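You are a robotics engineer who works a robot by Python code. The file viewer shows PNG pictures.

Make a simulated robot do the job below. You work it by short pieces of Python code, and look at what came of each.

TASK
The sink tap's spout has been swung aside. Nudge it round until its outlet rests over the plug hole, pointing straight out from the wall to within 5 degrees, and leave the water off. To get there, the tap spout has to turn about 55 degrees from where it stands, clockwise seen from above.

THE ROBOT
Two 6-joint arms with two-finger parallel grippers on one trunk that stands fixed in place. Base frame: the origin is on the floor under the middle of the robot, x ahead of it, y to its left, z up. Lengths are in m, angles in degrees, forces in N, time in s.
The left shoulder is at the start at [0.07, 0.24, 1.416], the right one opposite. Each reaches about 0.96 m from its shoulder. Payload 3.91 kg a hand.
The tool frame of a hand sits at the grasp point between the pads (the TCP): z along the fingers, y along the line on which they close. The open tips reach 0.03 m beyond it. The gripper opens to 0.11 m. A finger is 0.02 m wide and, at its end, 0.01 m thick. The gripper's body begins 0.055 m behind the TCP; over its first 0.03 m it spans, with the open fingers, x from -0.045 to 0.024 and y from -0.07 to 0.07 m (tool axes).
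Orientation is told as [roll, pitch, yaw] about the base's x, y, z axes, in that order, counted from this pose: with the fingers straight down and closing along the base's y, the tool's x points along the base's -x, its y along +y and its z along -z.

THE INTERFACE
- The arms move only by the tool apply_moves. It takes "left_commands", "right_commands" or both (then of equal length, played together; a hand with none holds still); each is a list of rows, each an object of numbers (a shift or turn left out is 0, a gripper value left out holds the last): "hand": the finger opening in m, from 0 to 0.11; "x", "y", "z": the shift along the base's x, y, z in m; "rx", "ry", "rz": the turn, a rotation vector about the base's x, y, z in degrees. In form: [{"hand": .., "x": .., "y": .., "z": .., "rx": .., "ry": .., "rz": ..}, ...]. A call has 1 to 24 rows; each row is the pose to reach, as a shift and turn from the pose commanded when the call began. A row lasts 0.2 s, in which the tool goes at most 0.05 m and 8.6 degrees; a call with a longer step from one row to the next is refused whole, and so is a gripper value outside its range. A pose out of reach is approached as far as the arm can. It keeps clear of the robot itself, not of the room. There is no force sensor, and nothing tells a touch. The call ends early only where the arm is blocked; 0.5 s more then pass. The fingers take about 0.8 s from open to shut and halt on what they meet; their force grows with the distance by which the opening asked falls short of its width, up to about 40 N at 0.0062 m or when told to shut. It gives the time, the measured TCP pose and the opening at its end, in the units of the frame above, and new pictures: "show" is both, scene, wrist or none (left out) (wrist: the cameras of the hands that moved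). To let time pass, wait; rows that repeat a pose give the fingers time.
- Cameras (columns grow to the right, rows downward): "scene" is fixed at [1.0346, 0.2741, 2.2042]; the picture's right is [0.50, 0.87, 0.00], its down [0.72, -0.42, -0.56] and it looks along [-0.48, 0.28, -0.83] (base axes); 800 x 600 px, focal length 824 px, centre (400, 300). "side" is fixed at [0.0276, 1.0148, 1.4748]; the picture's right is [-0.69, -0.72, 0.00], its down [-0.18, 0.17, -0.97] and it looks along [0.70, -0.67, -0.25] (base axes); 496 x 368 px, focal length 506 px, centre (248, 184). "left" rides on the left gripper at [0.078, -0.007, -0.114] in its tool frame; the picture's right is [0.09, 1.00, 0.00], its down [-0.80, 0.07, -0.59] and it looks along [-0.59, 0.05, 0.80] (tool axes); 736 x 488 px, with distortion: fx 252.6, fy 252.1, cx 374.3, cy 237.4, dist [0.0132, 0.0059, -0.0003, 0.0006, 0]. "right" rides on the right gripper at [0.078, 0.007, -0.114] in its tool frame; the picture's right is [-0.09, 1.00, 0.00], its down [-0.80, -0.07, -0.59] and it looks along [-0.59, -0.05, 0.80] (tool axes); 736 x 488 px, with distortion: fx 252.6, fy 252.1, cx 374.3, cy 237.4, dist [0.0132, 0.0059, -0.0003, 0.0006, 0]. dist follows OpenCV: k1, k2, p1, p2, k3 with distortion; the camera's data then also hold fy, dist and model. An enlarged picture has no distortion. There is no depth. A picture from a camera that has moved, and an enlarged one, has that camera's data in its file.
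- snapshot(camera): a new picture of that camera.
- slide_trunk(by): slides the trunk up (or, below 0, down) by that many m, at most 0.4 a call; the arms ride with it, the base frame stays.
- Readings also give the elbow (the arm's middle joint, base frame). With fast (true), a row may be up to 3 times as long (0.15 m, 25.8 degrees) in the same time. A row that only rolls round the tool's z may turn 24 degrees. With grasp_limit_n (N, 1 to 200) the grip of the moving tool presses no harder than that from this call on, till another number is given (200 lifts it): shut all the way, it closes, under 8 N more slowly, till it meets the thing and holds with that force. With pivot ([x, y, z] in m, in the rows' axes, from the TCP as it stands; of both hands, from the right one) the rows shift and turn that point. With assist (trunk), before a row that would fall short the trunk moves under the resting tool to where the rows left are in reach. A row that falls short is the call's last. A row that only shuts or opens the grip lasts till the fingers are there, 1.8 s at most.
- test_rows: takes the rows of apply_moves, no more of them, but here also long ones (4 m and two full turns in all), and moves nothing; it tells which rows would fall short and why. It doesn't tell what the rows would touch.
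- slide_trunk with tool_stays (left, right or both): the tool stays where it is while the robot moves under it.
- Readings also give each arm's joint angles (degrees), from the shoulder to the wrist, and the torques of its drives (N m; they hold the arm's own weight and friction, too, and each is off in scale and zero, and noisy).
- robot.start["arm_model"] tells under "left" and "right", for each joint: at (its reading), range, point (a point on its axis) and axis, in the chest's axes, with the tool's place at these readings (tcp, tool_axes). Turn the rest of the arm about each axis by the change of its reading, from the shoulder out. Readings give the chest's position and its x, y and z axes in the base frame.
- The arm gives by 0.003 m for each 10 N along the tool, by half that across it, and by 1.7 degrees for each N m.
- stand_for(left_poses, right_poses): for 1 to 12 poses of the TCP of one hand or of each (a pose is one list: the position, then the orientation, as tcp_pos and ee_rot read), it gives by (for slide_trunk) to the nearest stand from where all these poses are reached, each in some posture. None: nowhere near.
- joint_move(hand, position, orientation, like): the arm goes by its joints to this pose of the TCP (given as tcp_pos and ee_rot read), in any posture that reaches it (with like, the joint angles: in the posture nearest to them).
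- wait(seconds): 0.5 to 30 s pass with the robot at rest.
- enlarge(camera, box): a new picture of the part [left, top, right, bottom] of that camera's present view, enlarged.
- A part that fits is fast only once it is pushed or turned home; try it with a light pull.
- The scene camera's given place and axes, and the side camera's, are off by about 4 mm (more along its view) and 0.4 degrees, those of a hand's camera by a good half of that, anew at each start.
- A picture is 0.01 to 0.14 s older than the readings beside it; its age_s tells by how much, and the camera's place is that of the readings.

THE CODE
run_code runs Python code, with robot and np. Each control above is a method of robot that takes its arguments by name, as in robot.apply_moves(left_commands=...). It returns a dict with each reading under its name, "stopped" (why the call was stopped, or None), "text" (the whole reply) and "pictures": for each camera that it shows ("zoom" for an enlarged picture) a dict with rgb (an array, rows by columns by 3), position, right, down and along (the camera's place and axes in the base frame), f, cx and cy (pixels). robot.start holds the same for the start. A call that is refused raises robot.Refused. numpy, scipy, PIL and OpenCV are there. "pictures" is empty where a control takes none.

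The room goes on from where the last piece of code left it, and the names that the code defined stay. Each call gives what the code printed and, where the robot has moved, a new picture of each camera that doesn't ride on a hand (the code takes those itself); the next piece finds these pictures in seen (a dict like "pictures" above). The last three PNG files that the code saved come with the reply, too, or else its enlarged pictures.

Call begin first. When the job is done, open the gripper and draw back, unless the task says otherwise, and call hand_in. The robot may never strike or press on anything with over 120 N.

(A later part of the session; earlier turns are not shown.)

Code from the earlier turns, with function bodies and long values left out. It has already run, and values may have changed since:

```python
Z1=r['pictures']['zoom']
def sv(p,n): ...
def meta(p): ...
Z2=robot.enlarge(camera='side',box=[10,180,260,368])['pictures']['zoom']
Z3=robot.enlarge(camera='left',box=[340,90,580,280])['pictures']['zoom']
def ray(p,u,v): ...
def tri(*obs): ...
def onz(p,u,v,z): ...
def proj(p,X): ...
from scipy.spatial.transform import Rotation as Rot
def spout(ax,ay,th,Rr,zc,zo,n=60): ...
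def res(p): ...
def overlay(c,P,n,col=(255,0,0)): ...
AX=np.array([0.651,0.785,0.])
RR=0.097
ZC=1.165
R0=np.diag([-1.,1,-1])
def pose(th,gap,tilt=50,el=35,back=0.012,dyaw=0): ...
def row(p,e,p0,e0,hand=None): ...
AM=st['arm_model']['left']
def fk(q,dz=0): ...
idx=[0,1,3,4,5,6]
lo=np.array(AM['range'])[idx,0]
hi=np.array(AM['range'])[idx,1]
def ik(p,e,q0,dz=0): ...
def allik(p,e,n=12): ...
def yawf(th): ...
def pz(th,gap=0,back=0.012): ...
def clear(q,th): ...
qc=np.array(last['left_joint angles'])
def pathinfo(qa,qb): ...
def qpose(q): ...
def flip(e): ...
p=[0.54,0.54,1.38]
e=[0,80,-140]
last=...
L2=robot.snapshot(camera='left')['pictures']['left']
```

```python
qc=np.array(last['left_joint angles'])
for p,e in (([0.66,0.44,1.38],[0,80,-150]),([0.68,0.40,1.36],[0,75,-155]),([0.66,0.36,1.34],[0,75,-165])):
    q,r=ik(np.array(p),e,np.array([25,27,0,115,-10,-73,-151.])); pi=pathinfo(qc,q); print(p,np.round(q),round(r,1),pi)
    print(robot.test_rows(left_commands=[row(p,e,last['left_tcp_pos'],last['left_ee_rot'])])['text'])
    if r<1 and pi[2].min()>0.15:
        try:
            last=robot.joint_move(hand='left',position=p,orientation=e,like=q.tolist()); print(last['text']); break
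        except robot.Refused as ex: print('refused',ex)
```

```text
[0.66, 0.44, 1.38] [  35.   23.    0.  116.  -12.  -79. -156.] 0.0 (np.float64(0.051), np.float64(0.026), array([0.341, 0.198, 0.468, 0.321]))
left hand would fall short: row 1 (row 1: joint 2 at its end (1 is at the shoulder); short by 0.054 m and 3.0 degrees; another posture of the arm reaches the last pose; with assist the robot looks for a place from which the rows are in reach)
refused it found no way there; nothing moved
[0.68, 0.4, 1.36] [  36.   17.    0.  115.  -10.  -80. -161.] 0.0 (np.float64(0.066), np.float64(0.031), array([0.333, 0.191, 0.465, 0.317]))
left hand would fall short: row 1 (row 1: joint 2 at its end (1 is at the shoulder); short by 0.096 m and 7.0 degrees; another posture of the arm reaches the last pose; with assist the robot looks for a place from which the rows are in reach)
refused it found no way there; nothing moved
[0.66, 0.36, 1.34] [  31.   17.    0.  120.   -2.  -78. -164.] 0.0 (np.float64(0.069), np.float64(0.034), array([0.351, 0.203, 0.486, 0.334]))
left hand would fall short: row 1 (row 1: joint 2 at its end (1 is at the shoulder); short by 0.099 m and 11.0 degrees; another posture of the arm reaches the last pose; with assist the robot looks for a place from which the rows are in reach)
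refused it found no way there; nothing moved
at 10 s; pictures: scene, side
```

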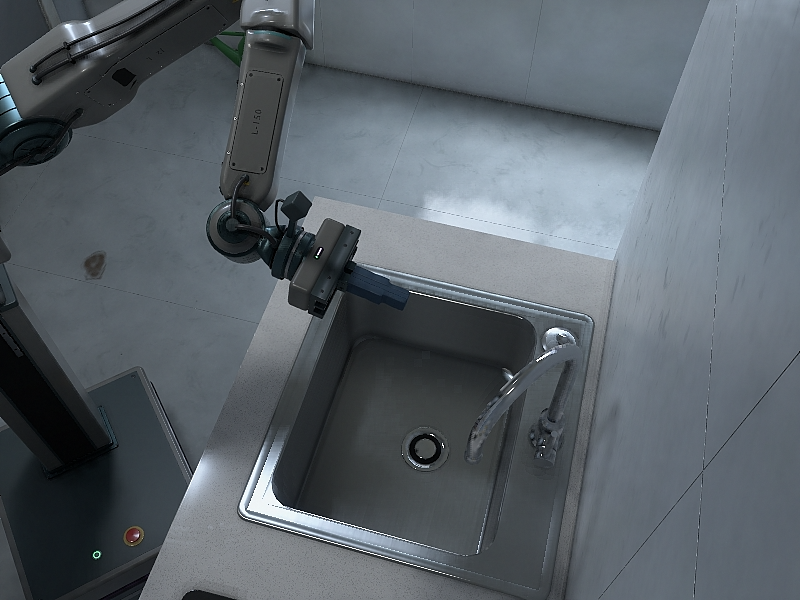

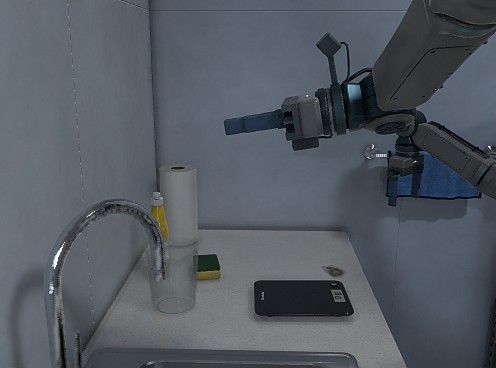

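```python
def pv(th,gap=0,r=0.15,up=0,tilt=0,yaw=45,lean=0,depth=0.024):
    u=np.array([np.cos(np.radians(th)),np.sin(np.radians(th)),0]); t=np.array([u[1],-u[0],0])
    c=AX+u*r+np.array([0,0,ZC+np.sqrt(RR**2-(r-RR)**2)])
    Rw=Rot.from_euler('y',-lean,degrees=True)*Rot.from_euler('xyz',[0,-tilt,yaw],degrees=True); Rm=Rw.as_matrix()@R0
    return c-t*(0.024+gap)+Rm[:,2]*(depth-0.03)+[0,0,up], Rw.as_euler('xyz',degrees=True)
qh=np.array([-10,140,0,80,120,-90,40.])
for r_,lean in ((0.15,0),(0.14,0),(0.15,10),(0.14,10),(0.13,10)):
    print('r',r_,'lean',lean); q=qh
    for th,gap,up in ((-79.5,0.02,0.08),(-79.5,0.02,0),(-80,0,0),(-105,0,0),(-135,0,0)):
        p,e=pv(th,gap,r_,up,lean=lean); q,r=ik(p,e,q); print('  ',th,p,np.round(q),round(r,1),clear(q,th))
```

```text
r 0.15 lean 0
   -79.5 [0.722 0.646 1.332] [-63. 147.   0.  32. 164. -77.  17.] 17.8 [0.265 0.125 0.142 0.087]
   -79.5 [0.722 0.646 1.252] [-66. 147.   0.  39. 164. -67.  19.] 20.4 [0.191 0.05  0.148 0.091]
   -80 [0.701 0.641 1.252] [-66. 146.   0.  39. 164. -70.  19.] 8.4 [0.188 0.049 0.147 0.097]
   -105 [0.635 0.634 1.252] [-53. 140.   0.  59. 154. -63.  23.] 0.0 [0.187 0.046 0.188 0.143]
   -135 [0.562 0.662 1.252] [-41. 129.   0.  71. 138. -62.  29.] 0.0 [0.187 0.046 0.22  0.175]
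r 0.14 lean 0
   -79.5 [0.72  0.655 1.338] [-64. 147.   0.  28. 164. -80.  17.] 17.4 [0.27  0.131 0.137 0.081]
   -79.5 [0.72  0.655 1.258] [-66. 146.   0.  38. 164. -68.  18.] 21.3 [0.195 0.055 0.144 0.086]
   -80 [0.699 0.651 1.258] [-66. 145.   0.  38. 164. -71.  18.] 9.0 [0.192 0.054 0.142 0.092]
   -105 [0.638 0.644 1.258] [-54. 140.   0.  56. 155. -65.  22.] 0.0 [0.191 0.051 0.179 0.134]
   -135 [0.569 0.669 1.258] [-42. 130.   0.  69. 141. -63.  27.] 0.0 [0.191 0.051 0.21  0.165]
r 0.15 lean 10
   -79.5 [0.721 0.646 1.332] [-58. 145.   0.  41. 164. -67.  19.] 9.9 [0.262 0.118 0.155 0.088]
   -79.5 [0.721 0.646 1.252] [-62. 145.   0.  46. 164. -57.  19.] 14.0 [0.184 0.042 0.159 0.091]
   -80 [0.7   0.641 1.252] [-59. 143.   0.  50. 164. -57.  18.] 4.7 [0.183 0.042 0.166 0.102]
   -105 [0.634 0.634 1.252] [-47. 136.   0.  68. 151. -51.  25.] 0.0 [0.184 0.045 0.212 0.15 ]
   -135 [0.561 0.662 1.252] [-34. 123.   0.  78. 131. -53.  33.] 0.0 [0.188 0.048 0.244 0.182]
r 0.14 lean 10
   -79.5 [0.719 0.655 1.338] [-58. 145.   0.  39. 164. -68.  18.] 10.8 [0.266 0.124 0.15  0.083]
   -79.5 [0.719 0.655 1.258] [-62. 144.   0.  44. 164. -58.  18.] 14.6 [0.188 0.047 0.154 0.086]
   -80 [0.698 0.651 1.258] [-59. 142.   0.  48. 164. -58.  18.] 5.1 [0.187 0.049 0.161 0.096]
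   -105 [0.637 0.644 1.258] [-48. 136.   0.  65. 152. -53.  23.] 0.0 [0.188 0.05  0.203 0.141]
   -135 [0.568 0.669 1.258] [-35. 124.   0.  76. 134. -54.  30.] 0.0 [0.191 0.053 0.234 0.172]
r 0.13 lean 10
   -79.5 [0.717 0.665 1.342] [-58. 144.   0.  37. 164. -69.  17.] 11.9 [0.269 0.128 0.146 0.078]
   -79.5 [0.717 0.665 1.262] [-62. 144.   0.  43. 164. -59.  18.] 15.4 [0.191 0.051 0.15  0.081]
   -80 [0.696 0.661 1.262] [-60. 142.   0.  47. 164. -59.  17.] 5.8 [0.19  0.053 0.156 0.091]
   -105 [0.639 0.653 1.262] [-48. 136.   0.  63. 153. -54.  22.] 0.0 [0.191 0.054 0.195 0.133]
   -135 [0.575 0.676 1.262] [-37. 125.   0.  73. 137. -55.  28.] 0.0 [0.193 0.056 0.224 0.162]
at 10 s; pictures: none, as the robot has not moved
```

```python
p0,e0=last['left_tcp_pos'],last['left_ee_rot']
pt,et=np.array([0.66,0.50,1.36]),[0,70,-135]
for qm in ([5,90,0,120,10,-80,-90],[10,80,0,120,10,-80,-100],[25,85,0,110,30,-80,-100]):
    pm,em=qpose(np.array(qm,float))
    for ex in (0,0.02):
        print(qm,pm,ex,robot.test_rows(left_commands=[row(pm+[0,ex,0],em,p0,e0),row(pt,et,p0,e0)])['text'][:150])
def margin(q): return np.minimum(q[idx]-lo,hi-q[idx])
for lean,ly,yaw in ((20,0,45),(30,0,45),(20,15,45),(30,15,45),(20,-15,45),(30,-15,45),(15,25,45)):
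  for q0 in ([-45,138,0,60,150,-50,20],[-45,138,0,60,-30,50,-160]):
    th=-79.5;p,e=pv(th,0.02,0.14)
    e=(Rot.from_euler('x',ly,degrees=True)*Rot.from_euler('y',-lean,degrees=True)*Rot.from_euler('z',yaw,degrees=True)).as_euler('xyz',degrees=True)
    q,r=ik(p,e,np.array(q0,float)); print(lean,ly,np.round(q),round(r,1),np.round(margin(q).min()),clear(q,th))
```

```text
[5, 90, 0, 120, 10, -80, -90] [0.533 0.63  1.424] 0 every row is in reach
[5, 90, 0, 120, 10, -80, -90] [0.533 0.63  1.424] 0.02 left hand would fall short: row 1 (row 1: the arm can't take that pose from this posture; short by 0.041 m and 4.0 degrees; another posture of the arm
[10, 80, 0, 120, 10, -80, -100] [0.542 0.619 1.398] 0 left hand would fall short: row 2 (row 2: joint 2 at its end (1 is at the shoulder); short by 0.038 m and 2.0 degrees; another posture of the arm reac
[10, 80, 0, 120, 10, -80, -100] [0.542 0.619 1.398] 0.02 left hand would fall short: row 1 (row 1: the arm can't take that pose from this posture; short by 0.023 m and 2.0 degrees; another posture of the arm
[25, 85, 0, 110, 30, -80, -100] [0.535 0.677 1.487] 0 every row is in reach
[25, 85, 0, 110, 30, -80, -100] [0.535 0.677 1.487] 0.02 left hand would fall short: row 1 (row 1: the arm can't take that pose from this posture; short by 0.108 m and 14.0 degrees; another posture of the ar
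20 0 [-57. 141.   0.  54. 164. -45.  18.] 13.2 0.0 [0.181 0.04  0.174 0.09 ]
20 0 [ -60.  141.    0.   49.   -8.   50. -168.] 0.0 4.0 [0.177 0.034 0.159 0.08 ]
30 0 [-52. 138.   0.  62. 164. -32.  17.] 14.0 0.0 [0.175 0.034 0.195 0.095]
30 0 [ -55.  138.    0.   58.   -6.   36. -172.] 0.5 0.0 [0.169 0.027 0.18  0.085]
20 15 [-56. 143.   0.  58. 148. -38.  28.] 0.0 4.0 [0.181 0.041 0.192 0.09 ]
20 15 [ -56.  143.    0.   58.  -32.   38. -152.] 0.0 4.0 [0.181 0.041 0.192 0.09 ]
30 15 [-52. 140.   0.  66. 144. -25.  29.] 0.0 7.0 [0.174 0.034 0.21  0.093]
30 15 [ -52.  140.    0.   66.  -35.   25. -151.] 0.0 7.0 [0.174 0.034 0.21  0.093]
20 -15 [-53. 139.   0.  58. 164. -44.  22.] 50.8 0.0 [0.187 0.046 0.184 0.1  ]
20 -15 [ -66.  140.    0.   37.    8.   64. -172.] 7.1 0.0 [0.172 0.024 0.13  0.069]
30 -15 [-49. 136.   0.  65. 164. -33.  22.] 48.7 0.0 [0.183 0.042 0.203 0.106]
30 -15 [ -59.  137.    0.   50.    7.   49. -172.] 15.8 0.0 [0.168 0.021 0.156 0.076]
15 25 [-57. 146.   0.  59. 132. -41.  41.] 0.0 1.0 [0.186 0.046 0.203 0.097]
15 25 [ -57.  146.    0.   59.  -48.   41. -139.] 0.0 1.0 [0.186 0.046 0.203 0.097]
at 10 s; pictures: scene, side
```

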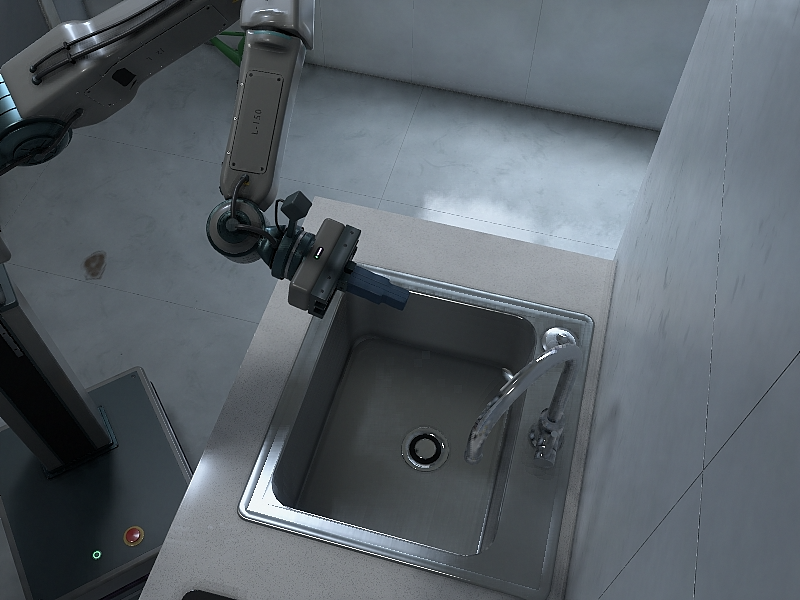

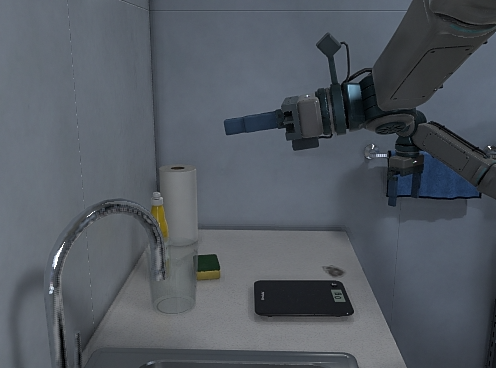

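```python
from scipy.spatial.transform import Slerp
def rows_to(ps,step=0.015,ang=4):
    p0,e0=np.array(last['left_tcp_pos']),np.array(last['left_ee_rot']); out=[]; pa,ea=p0,e0
    for p,e in ps:
        p=np.array(p); Ra,Rb=Rot.from_euler('xyz',ea,degrees=True),Rot.from_euler('xyz',e,degrees=True)
        n=max(1,int(np.ceil(max(np.linalg.norm(p-pa)/step,np.degrees((Rb*Ra.inv()).magnitude())/ang))))
        sl=Slerp([0,1],Rot.concatenate([Ra,Rb]))
        for k in range(1,n+1): out.append(row(pa+(p-pa)*k/n,sl(k/n).as_euler('xyz',degrees=True),p0,e0))
        pa,ea=p,e
    return out
def go(ps,step=0.015,ang=4,test=True):
    global last
    rows=rows_to(ps,step,ang); assert len(rows)<=24,len(rows)
    if test:
        t=robot.test_rows(left_commands=rows)['text']; print('test:',t[:200])
        if not t.startswith('every row'): return False
    last=robot.apply_moves(left_commands=rows)
    print(last['stopped'],last['left_tcp_pos'],last['left_ee_rot'],last['left_joint angles'],last['left_joint torques'],last['left_elbow'])
    return True
pm,em=qpose(np.array([5,90,0,120,10,-80,-90.]))
pt,et=np.array([0.60,0.54,1.40]),[0,80,-140]
print(len(rows_to([(pm,em),(pt,et)],0.012)))
go([(pm,em),(pt,et)],0.012)
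```

```text
19
test: every row is in reach
None [0.5996, 0.5392, 1.3998] [0.2, 80.1, -139.8] [29.7, 46.0, 0.0, 120.2, -3.7, -85.1, -139.3] [16.31, 17.93, 0.24, 3.85, -0.67, 0.66, -0.09] [0.2287, 0.5339, 1.1762]
at 15 s; pictures: scene, side
```

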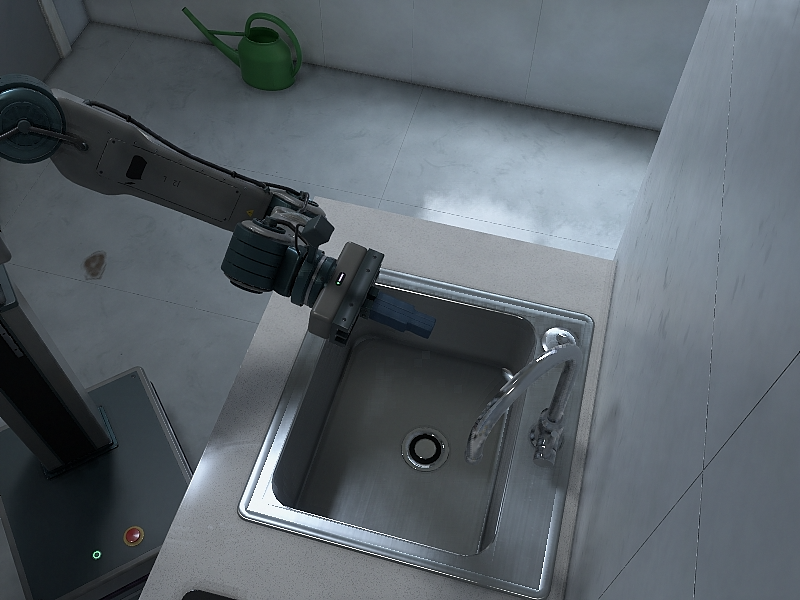

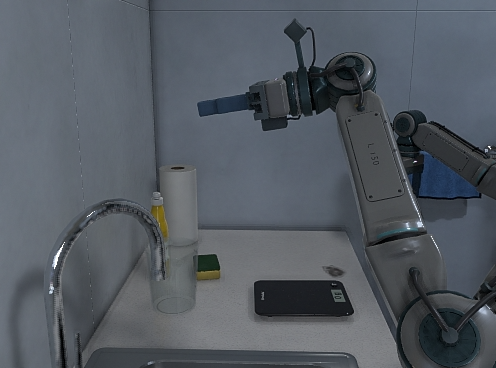

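```python
def pf(th,gap=0,back=0.012):
    p,e=pz(th,gap,back); return p,flip(e)
q=np.array(last['left_joint angles'])
ppre,epre=pf(-79.5,0.03,0.09)
via=(np.array([0.68,0.52,1.36]),flip([0,-65,60]))
for p,e in (via,(ppre,epre),pf(-79.5,0.03)):
    q,r=ik(p,e,q); print(p,np.round(q),round(r,1),clear(q,-79.5))
for th in (-80,-100,-120,-136):
    p,e=pf(th); q,r=ik(p,e,q); print(th,p,np.round(q),round(r,1),clear(q,th))
go([via,(ppre,epre)],0.012)
L3=robot.snapshot(camera='left')['pictures']['left']; overlay(L3,spout(AX[0],AX[1],-79.5,RR,ZC,1.115,n=8),'l.png')
```

```text
[0.68 0.52 1.36] [  46.   20.    0.   97.  -32.  -96. -147.] 0.0 [0.311 0.192 0.403 0.249]
[0.711 0.556 1.278] [  50.   21.    0.   79.  -27. -100. -135.] 0.0 [0.25  0.124 0.321 0.171]
[0.731 0.612 1.228] [  50.   25.    0.   68.  -24.  -89. -131.] 0.0 [0.183 0.047 0.267 0.117]
-80 [0.7   0.606 1.228] [  45.   27.    0.   77.  -21.  -94. -131.] 0.0 [0.192 0.058 0.293 0.144]
-100 [0.638 0.599 1.228] [  34.   34.    0.   94.   -9.  -98. -132.] 0.0 [0.193 0.062 0.349 0.203]
-120 [0.577 0.613 1.228] [  22.   49.    0.  105.    8.  -97. -126.] 0.0 [0.198 0.066 0.386 0.243]
-136 [0.534 0.639 1.228] [   6.   69.    0.  110.   26.  -85. -112.] 0.0 [0.205 0.069 0.4   0.258]
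test: every row is in reach
None [0.7121, 0.5565, 1.28] [-0.1, 49.9, -109.4] [50.0, 21.3, 0.0, 80.2, -27.4, -100.5, -135.1] [25.96, 8.11, 0.23, 8.01, -0.76, 0.53, -0.08] [0.3733, 0.3881, 1.1836]
at 19 s; pictures: scene, side, l.png
```

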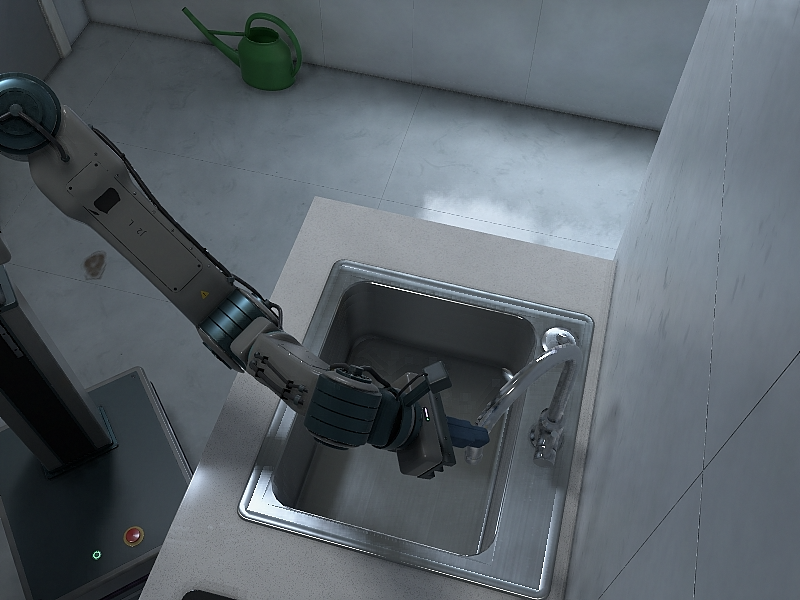

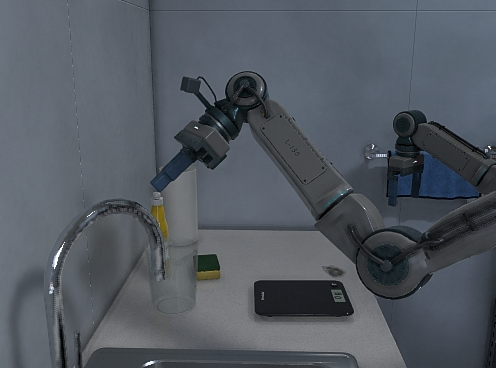

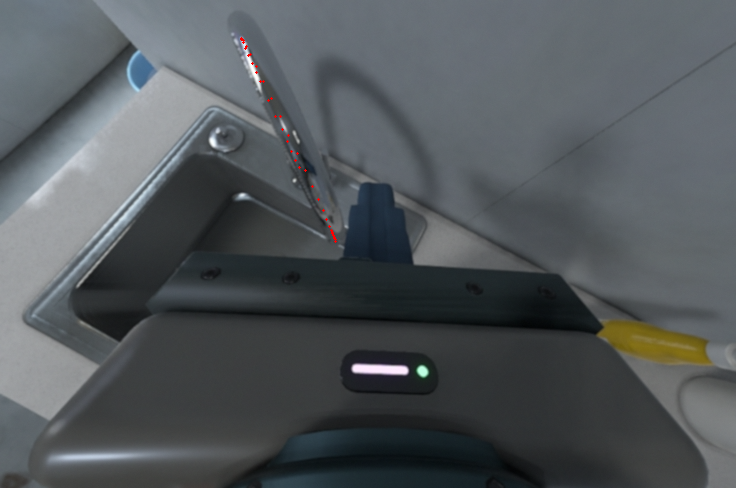

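```python
go([pf(-79.5,0.036,0.07),pf(-79.5,0.03,0.005)],0.008)
L4=robot.snapshot(camera='left')['pictures']['left']; overlay(L4,spout(AX[0],AX[1],-79.5,RR,ZC,1.115,n=8),'l.png')
Z=robot.enlarge(camera='scene',box=[400,330,640,510])['pictures']['zoom']; sv(Z,'z1.png')
Z=robot.enlarge(camera='side',box=[10,150,260,338])['pictures']['zoom']; sv(Z,'z2.png')
```

```text
test: every row is in reach
None [0.733, 0.6177, 1.2249] [-0.1, 49.9, -109.3] [49.3, 25.4, 0.0, 68.9, -23.0, -89.3, -130.8] [25.2, 10.36, 0.21, 9.7, -0.69, 0.38, -0.1] [0.3657, 0.4153, 1.189]
at 23 s; pictures: scene, side, l.png, z1.png, z2.png
```

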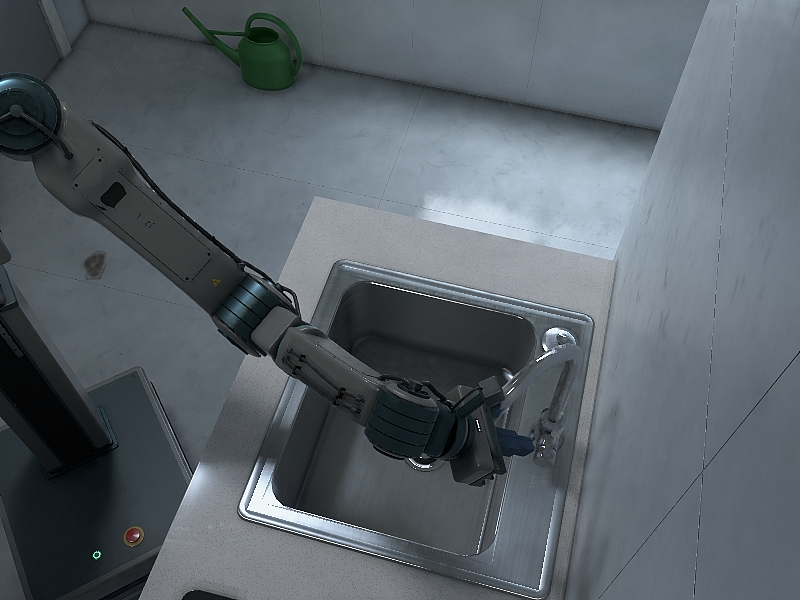

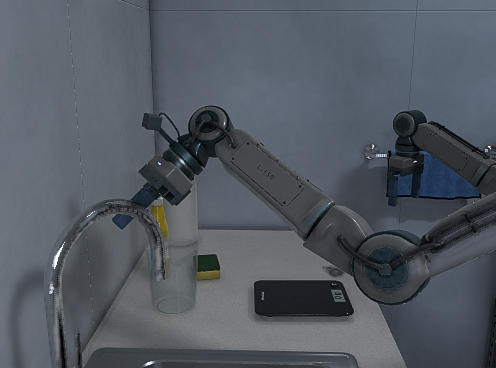

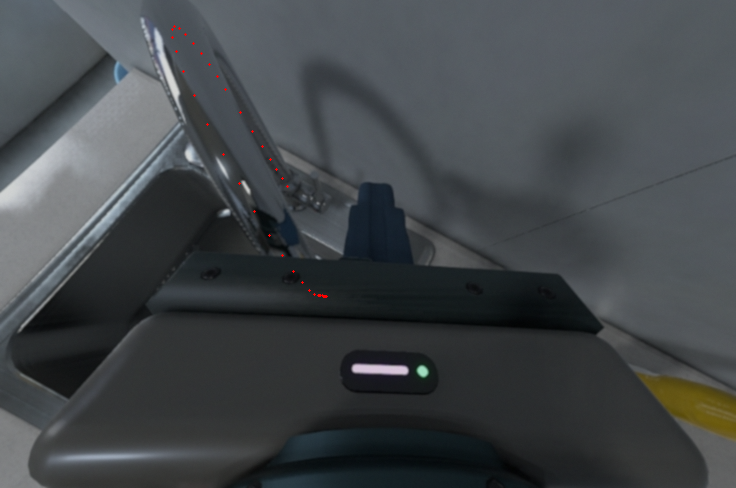

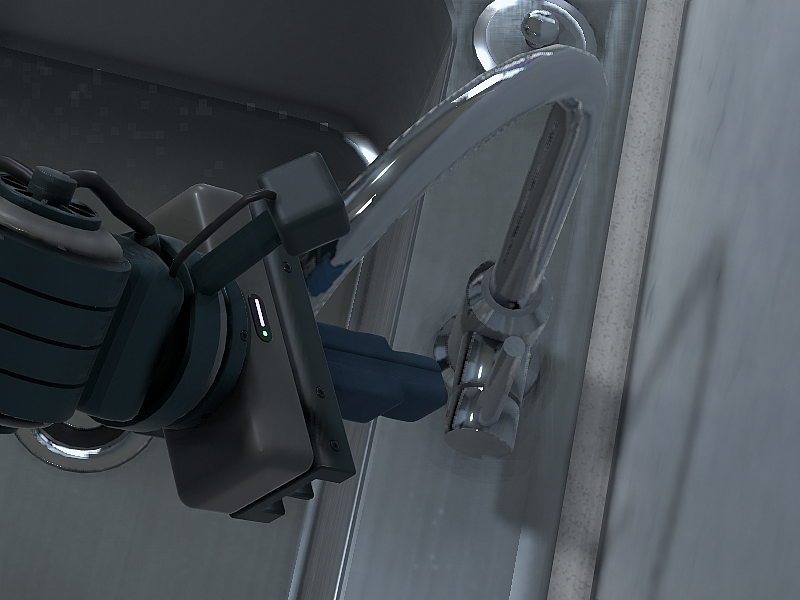

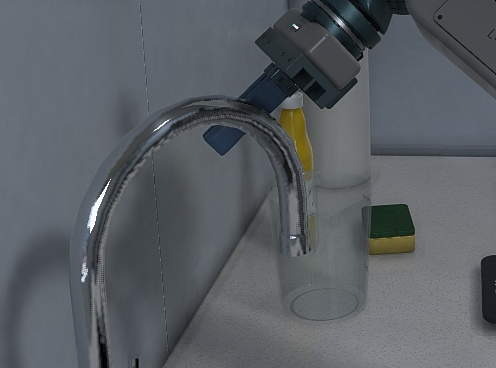

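```python
go([pf(-79.5,0.008),pf(-85),pf(-90),pf(-95)],0.005)
def look(th):
    global L4,ZA,ZB
    P=spout(AX[0],AX[1],th,RR,ZC,1.115,n=8)
    L4=robot.snapshot(camera='left')['pictures']['left']; overlay(L4,P,'l.png')
    ZA=robot.enlarge(camera='scene',box=[380,310,620,490])['pictures']['zoom']; overlay(ZA,P,'z1.png')
    ZB=robot.enlarge(camera='side',box=[20,170,286,368])['pictures']['zoom']; overlay(ZB,P,'z2.png')
look(-95)
```

```text
test: every row is in reach
None [0.6552, 0.599, 1.2271] [0.4, 49.9, -114.5] [36.4, 32.4, 0.0, 91.1, -12.0, -97.8, -132.5] [20.47, 15.99, 0.23, 7.7, -0.83, 0.36, -0.08] [0.2884, 0.4579, 1.1465]
at 27 s; pictures: scene, side, l.png, z1.png, z2.png
```

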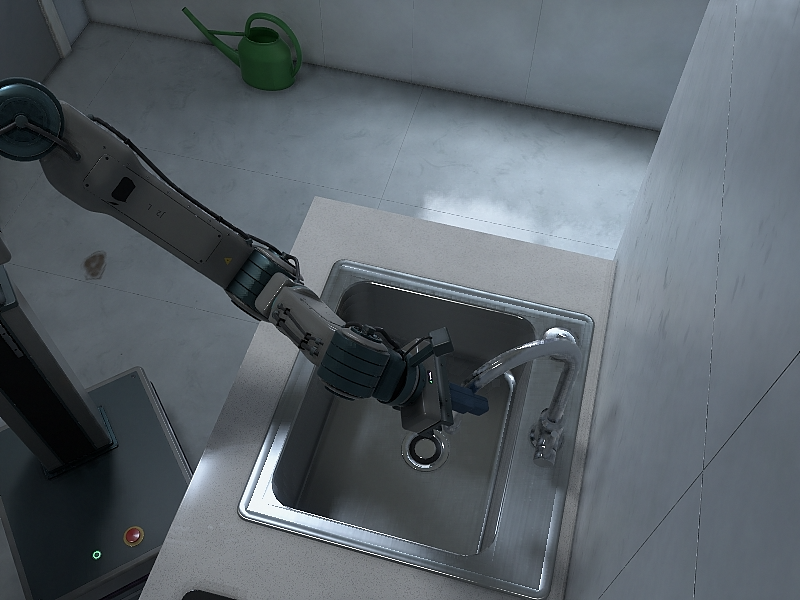

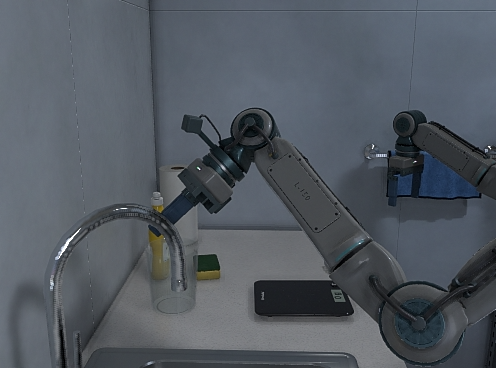

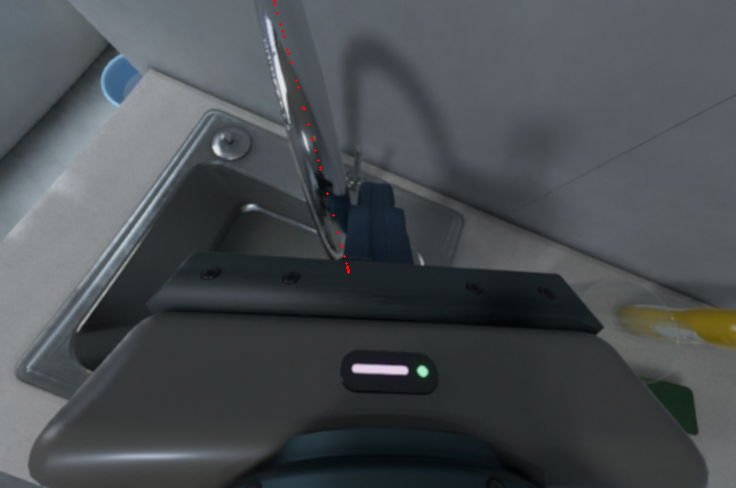

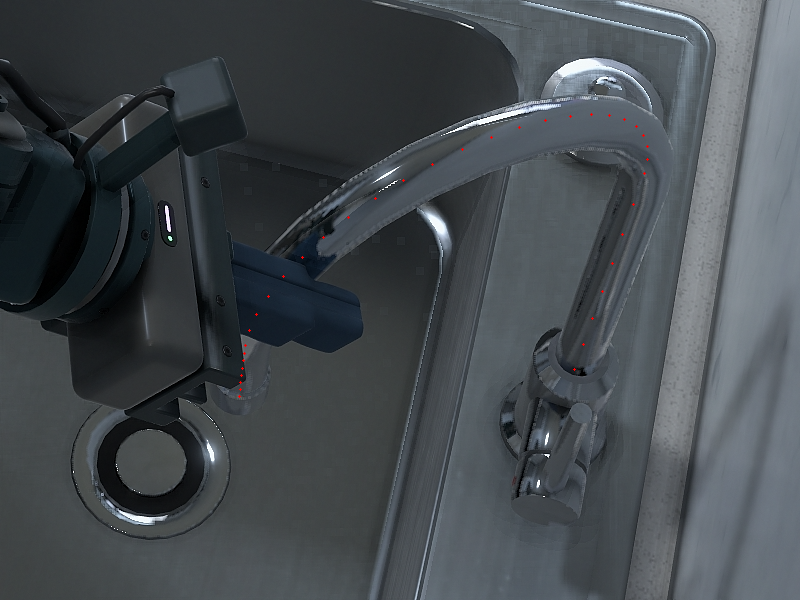

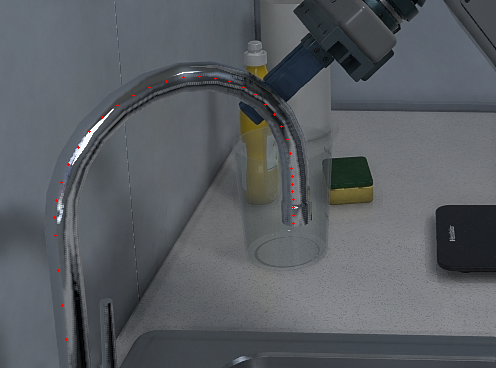

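```python
go([pf(t) for t in (-100,-105,-110,-115,-120,-124,-128)],0.006)
look(-128)
```

```text
test: every row is in reach
None [0.5539, 0.6245, 1.2284] [-0.1, 50.3, -126.0] [14.2, 59.2, 0.0, 109.7, 17.8, -92.2, -118.9] [12.3, 24.89, 0.16, 4.69, -0.86, 0.33, -0.09] [0.1421, 0.589, 1.2159]
at 32 s; pictures: scene, side, l.png, z1.png, z2.png
```

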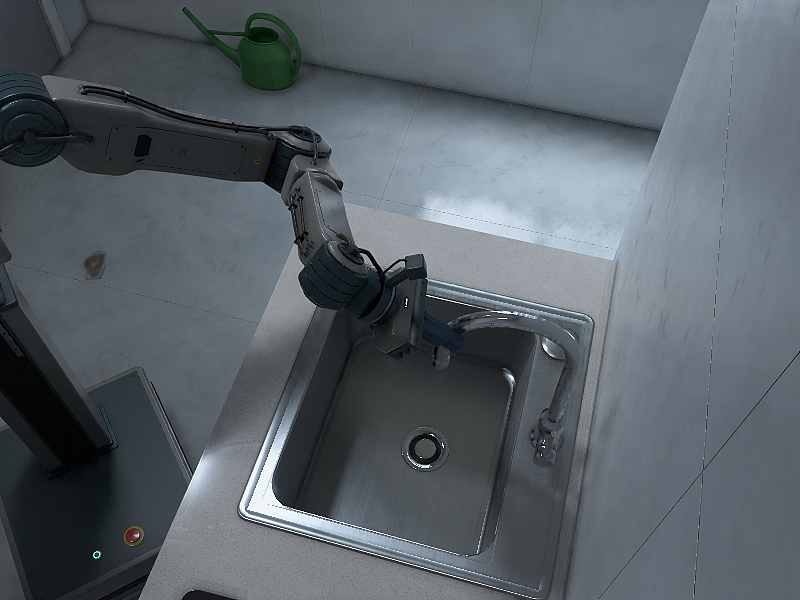

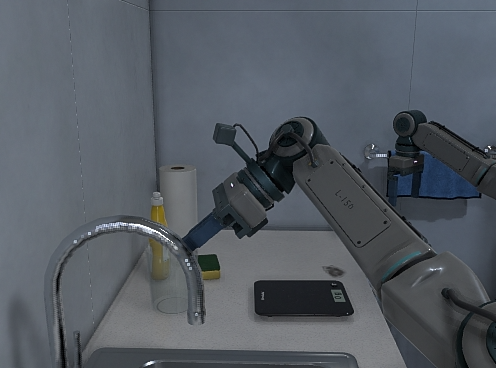

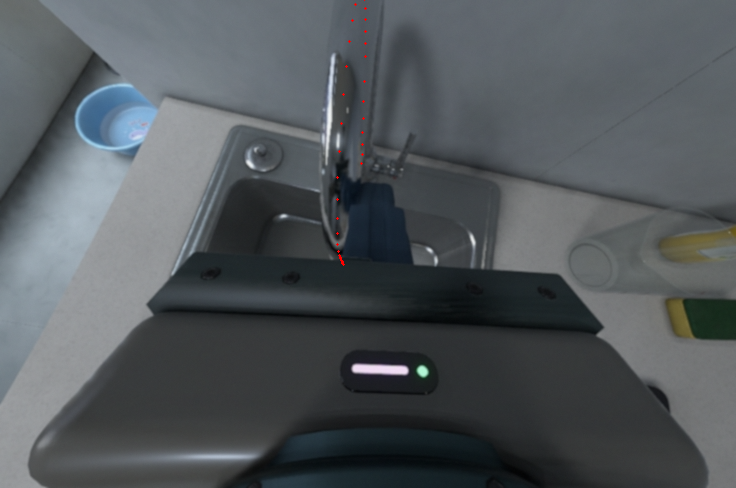

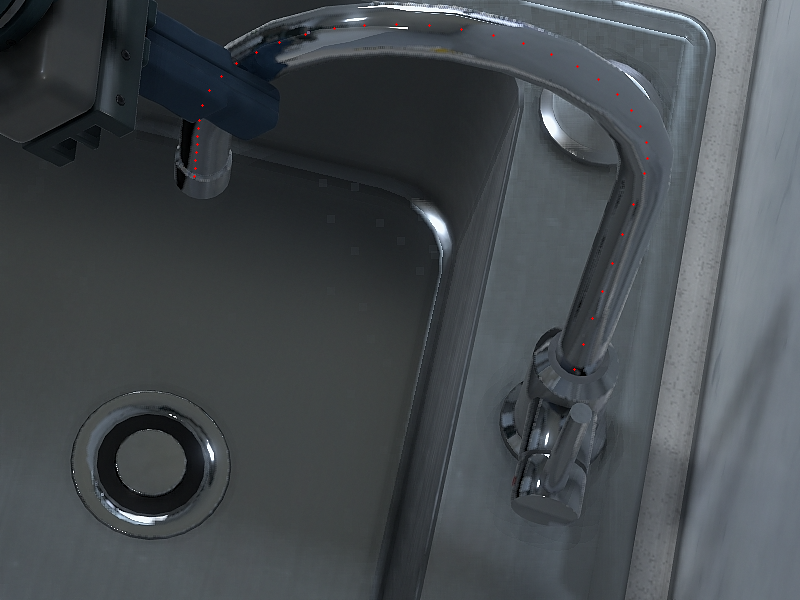

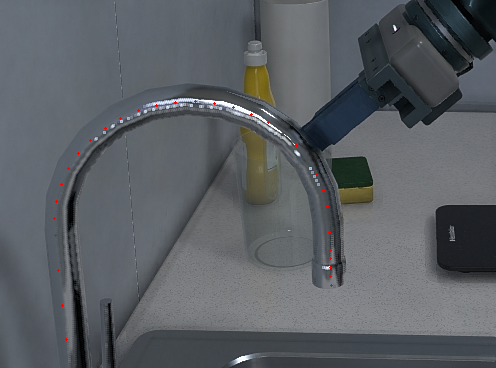

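```python
X0,_=tri((Z1,244,528),(Z2,297,193)); X1,er=tri((ZA,203,180),(ZB,328,283)); print(X0,X1,er)
A1,er=tri((ZA,592,335),(ZB,72,340)); 
# axis: intersect riser lines
def riser(z):
    return onz(ZA,597,310,z)
for z in (1.0,1.02,1.04,1.06): 
    P=riser(z); print(z,P,proj(ZB,P))
ang=lambda v: np.degrees(np.arctan2(v[1],v[0]))
for a in (AX,np.array([0.652,0.787,0])):
    print(ang(X0-a),np.linalg.norm((X0-a)[:2]),ang(X1-a),np.linalg.norm((X1-a)[:2]),ang(np.array([0.503,0.637,0])-a))
# drain & foot from the new wrist view
print(tri((ZA,560,425),(Z3,312,281)))
```

```text
[0.687 0.592 1.116] [0.535 0.634 1.115] [0.0011799693785368242, 0.0011799693785369708]
1.0 [0.64  0.801 1.   ] [[ 61.633 451.397]]
1.02 [0.647 0.792 1.02 ] [[ 66.942 418.318]]
1.04 [0.653 0.783 1.04 ] [[ 72.169 385.753]]
1.06 [0.66  0.774 1.06 ] [[ 77.316 353.691]]
-79.50468430690891 0.19655512614002427 -127.49017175710345 0.19092736240952457 -135.0
-79.89396359237115 0.19834408849458426 -127.36444090991436 0.19312336823624285 -134.80837603382574
(array([0.653, 0.786, 0.905]), [0.0005883650463759007, 0.0005883650463760991])
at 32 s; pictures: none, as the robot has not moved
```

```python
go([pf(t) for t in (-130,-132,-134,-135.4)],0.003)
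go([pf(-135.4,0.02)],0.005)
look(-135)
```

```text
test: every row is in reach
None [0.5347, 0.6371, 1.2283] [0.0, 49.9, -128.1] [6.1, 70.3, 0.0, 111.1, 26.5, -85.0, -111.0] [10.84, 27.89, 0.1, 2.66, -1.03, 0.28, -0.06] [0.1054, 0.6271, 1.2807]
test: every row is in reach
None [0.5489, 0.6258, 1.228] [-0.1, 49.9, -128.2] [11.6, 62.7, 0.0, 110.5, 21.5, -89.5, -117.2] [12.61, 25.01, 0.16, 3.61, -0.93, 0.28, -0.14] [0.1283, 0.6014, 1.2339]
at 35 s; pictures: scene, side, l.png, z1.png, z2.png
```

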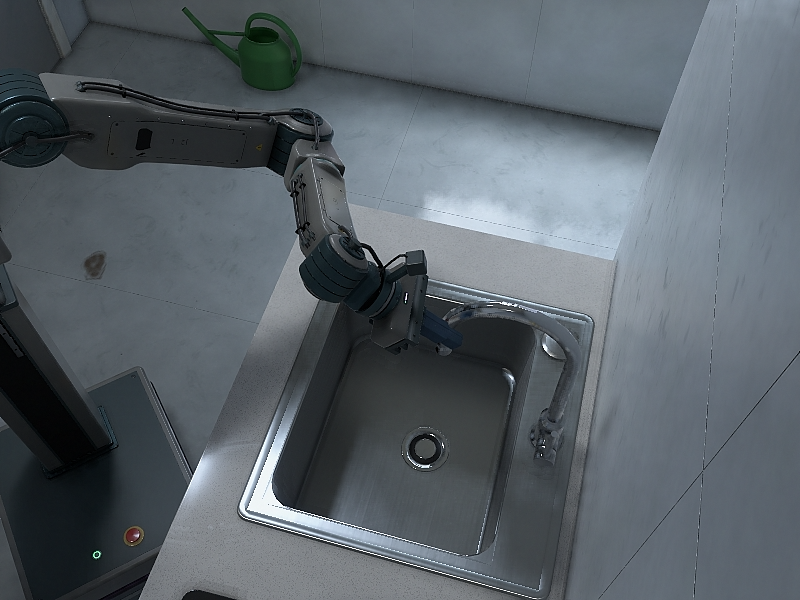

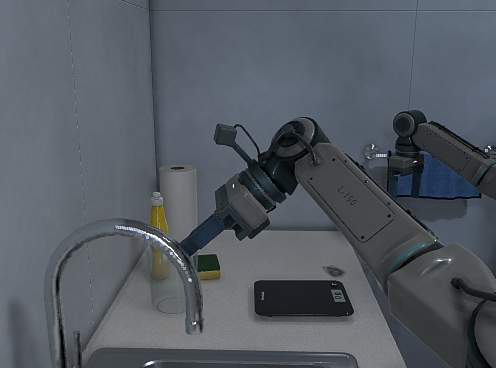

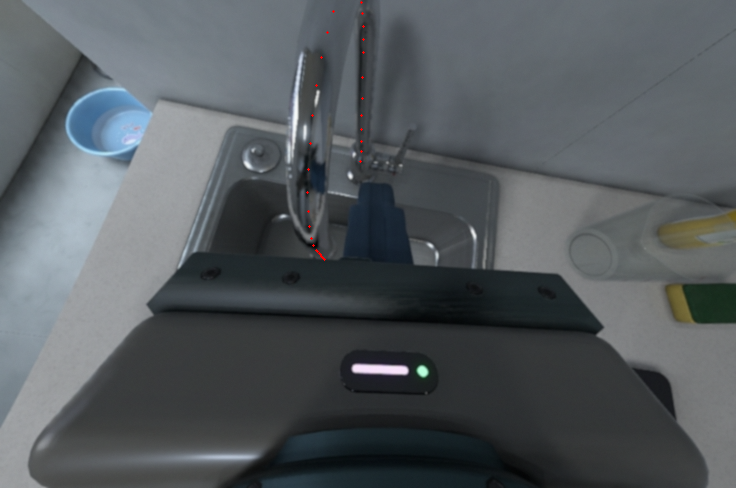

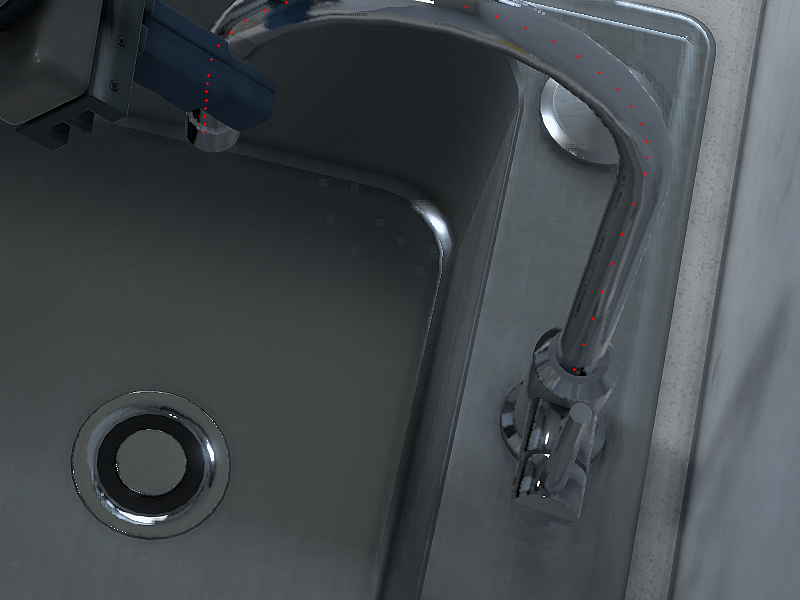

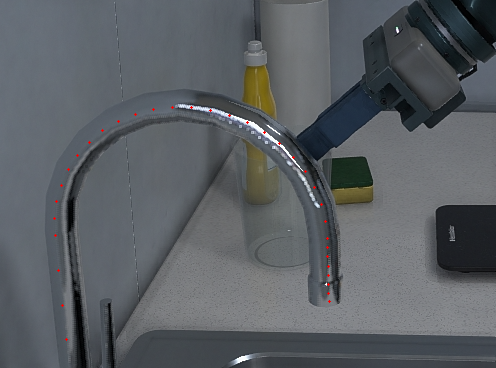

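```python
ok=go([pf(-135.4,0.04,0.06),(np.array([0.54,0.50,1.33]),flip([0,-72,40]))],0.012)
if ok:
    last=robot.apply_moves(left_commands=[{'hand':0.11}]); last=robot.wait(seconds=3); print(last['text'])
ZA=robot.enlarge(camera='scene',box=[380,290,640,485])['pictures']['zoom']; sv(ZA,'z1.png')
ZB=robot.enlarge(camera='side',box=[20,170,286,368])['pictures']['zoom']; sv(ZB,'z2.png')
L5=robot.snapshot(camera='left')['pictures']['left']; sv(L5,'l.png')
```

```text
test: every row is in reach
None [0.5401, 0.4993, 1.331] [0.7, 72.0, -139.2] [18.1, 48.8, 0.0, 131.2, -0.9, -94.5, -130.6] [12.23, 19.29, 0.23, 3.86, -0.87, 0.58, -0.07] [0.1715, 0.5467, 1.1671]
clock: 43.1
left_tcp_pos: [0.5394, 0.4997, 1.3309]
left_ee_rot: [0.4, 72.1, -139.3]
left_opening: 0.1096
left_joint angles: [17.9, 48.9, 0.0, 131.3, -0.8, -94.5, -130.6]
left_joint torques: [12.49, 18.42, 0.27, 3.51, -0.88, 0.52, -0.12]
left_elbow: [0.1704, 0.5485, 1.1653]
right_tcp_pos: [0.7256, -0.2394, 1.1017]
right_ee_rot: [-0.1, 0.1, 0.1]
right_opening: 0.11
right_joint angles: [48.1, 0.0, 0.0, 67.8, -0.1, -115.7, 0.0]
right_joint torques: [26.04, 0.27, -2.52, 4.71, -0.24, 0.39, 0.07]
right_elbow: [0.3879, -0.2382, 1.1563]
trunk travel left (down, up): [-0.911, 0.029]
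chest position: [0.0039, 0.0018, 1.415]
chest axes: [[1.0, 0.0, -0.0032], [0.0, 1.0, -0.0011], [0.0032, 0.0011, 1.0]]
at 43 s; pictures: scene, side, z1.png, z2.png, l.png
```

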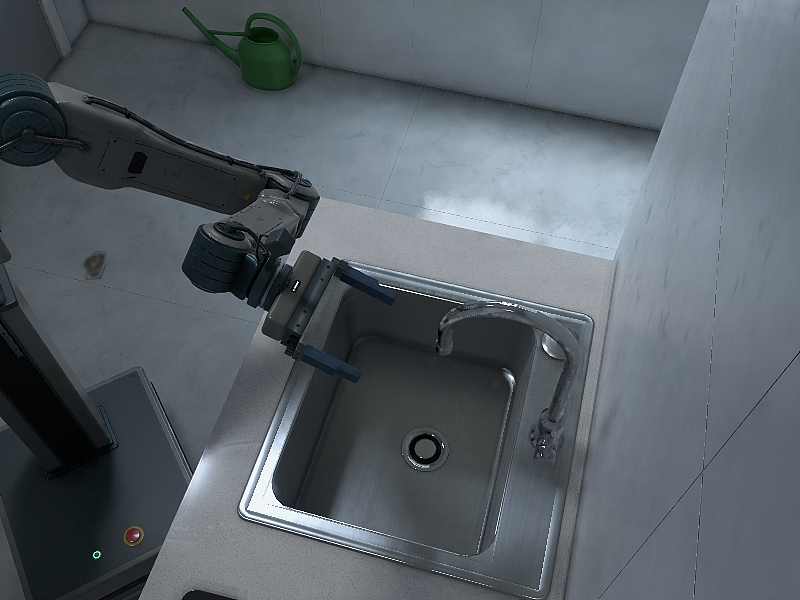

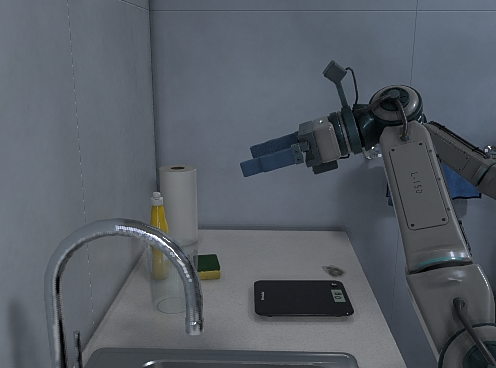

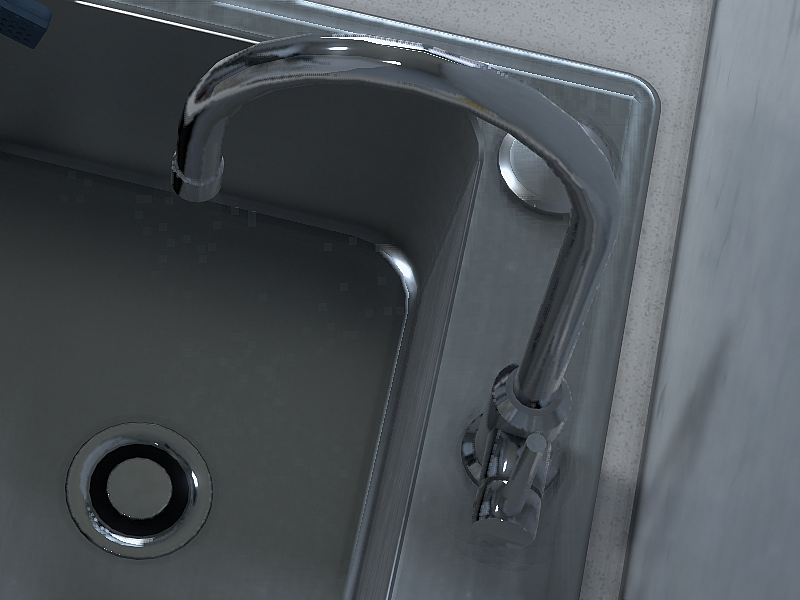

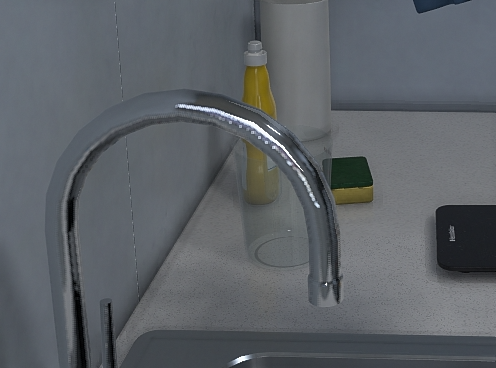

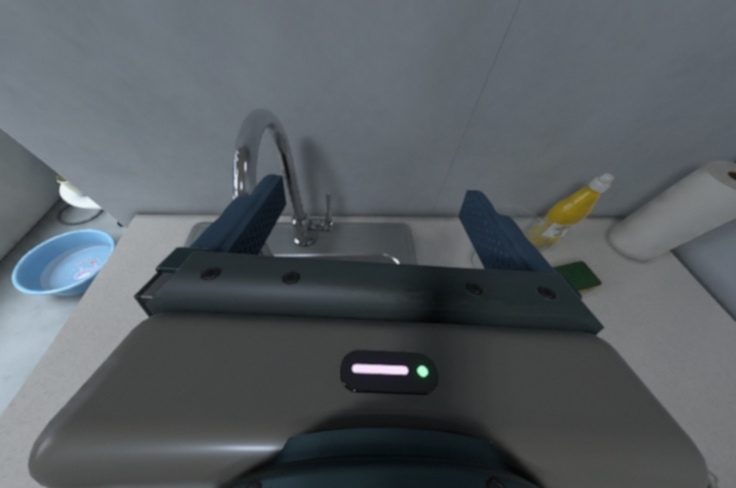

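```python
X2,er=tri((ZA,196,184),(ZB,324,300)); print(X2,er)
dr=np.array([0.503,0.637,0.73])
print('heading',ang(X2-AX),'turned',ang(X2-AX)-ang(X0-AX),'offset from drain centre',np.linalg.norm((X2-dr)[:2]))
print('drain flange radius',np.linalg.norm(onz(ZA,213,490,0.73)-onz(ZA,66,490,0.73))/2)
print('lever tip now',onz(ZA,536,442,1.066),'before',onz(Z1,514,446,1.066))
```

```text
[0.517 0.651 1.116] [0.0005567330852848032, 0.0005567330852848749]
heading -134.99569689057108 turned -55.49101258366217 offset from drain centre 0.019130616292435145
drain flange radius 0.04585820896160982
lever tip now [0.7   0.735 1.066] before [0.7   0.735 1.066]
at 43 s; pictures: none, as the robot has not moved
```

Request:
hand_in()

```text
Handed in.
```

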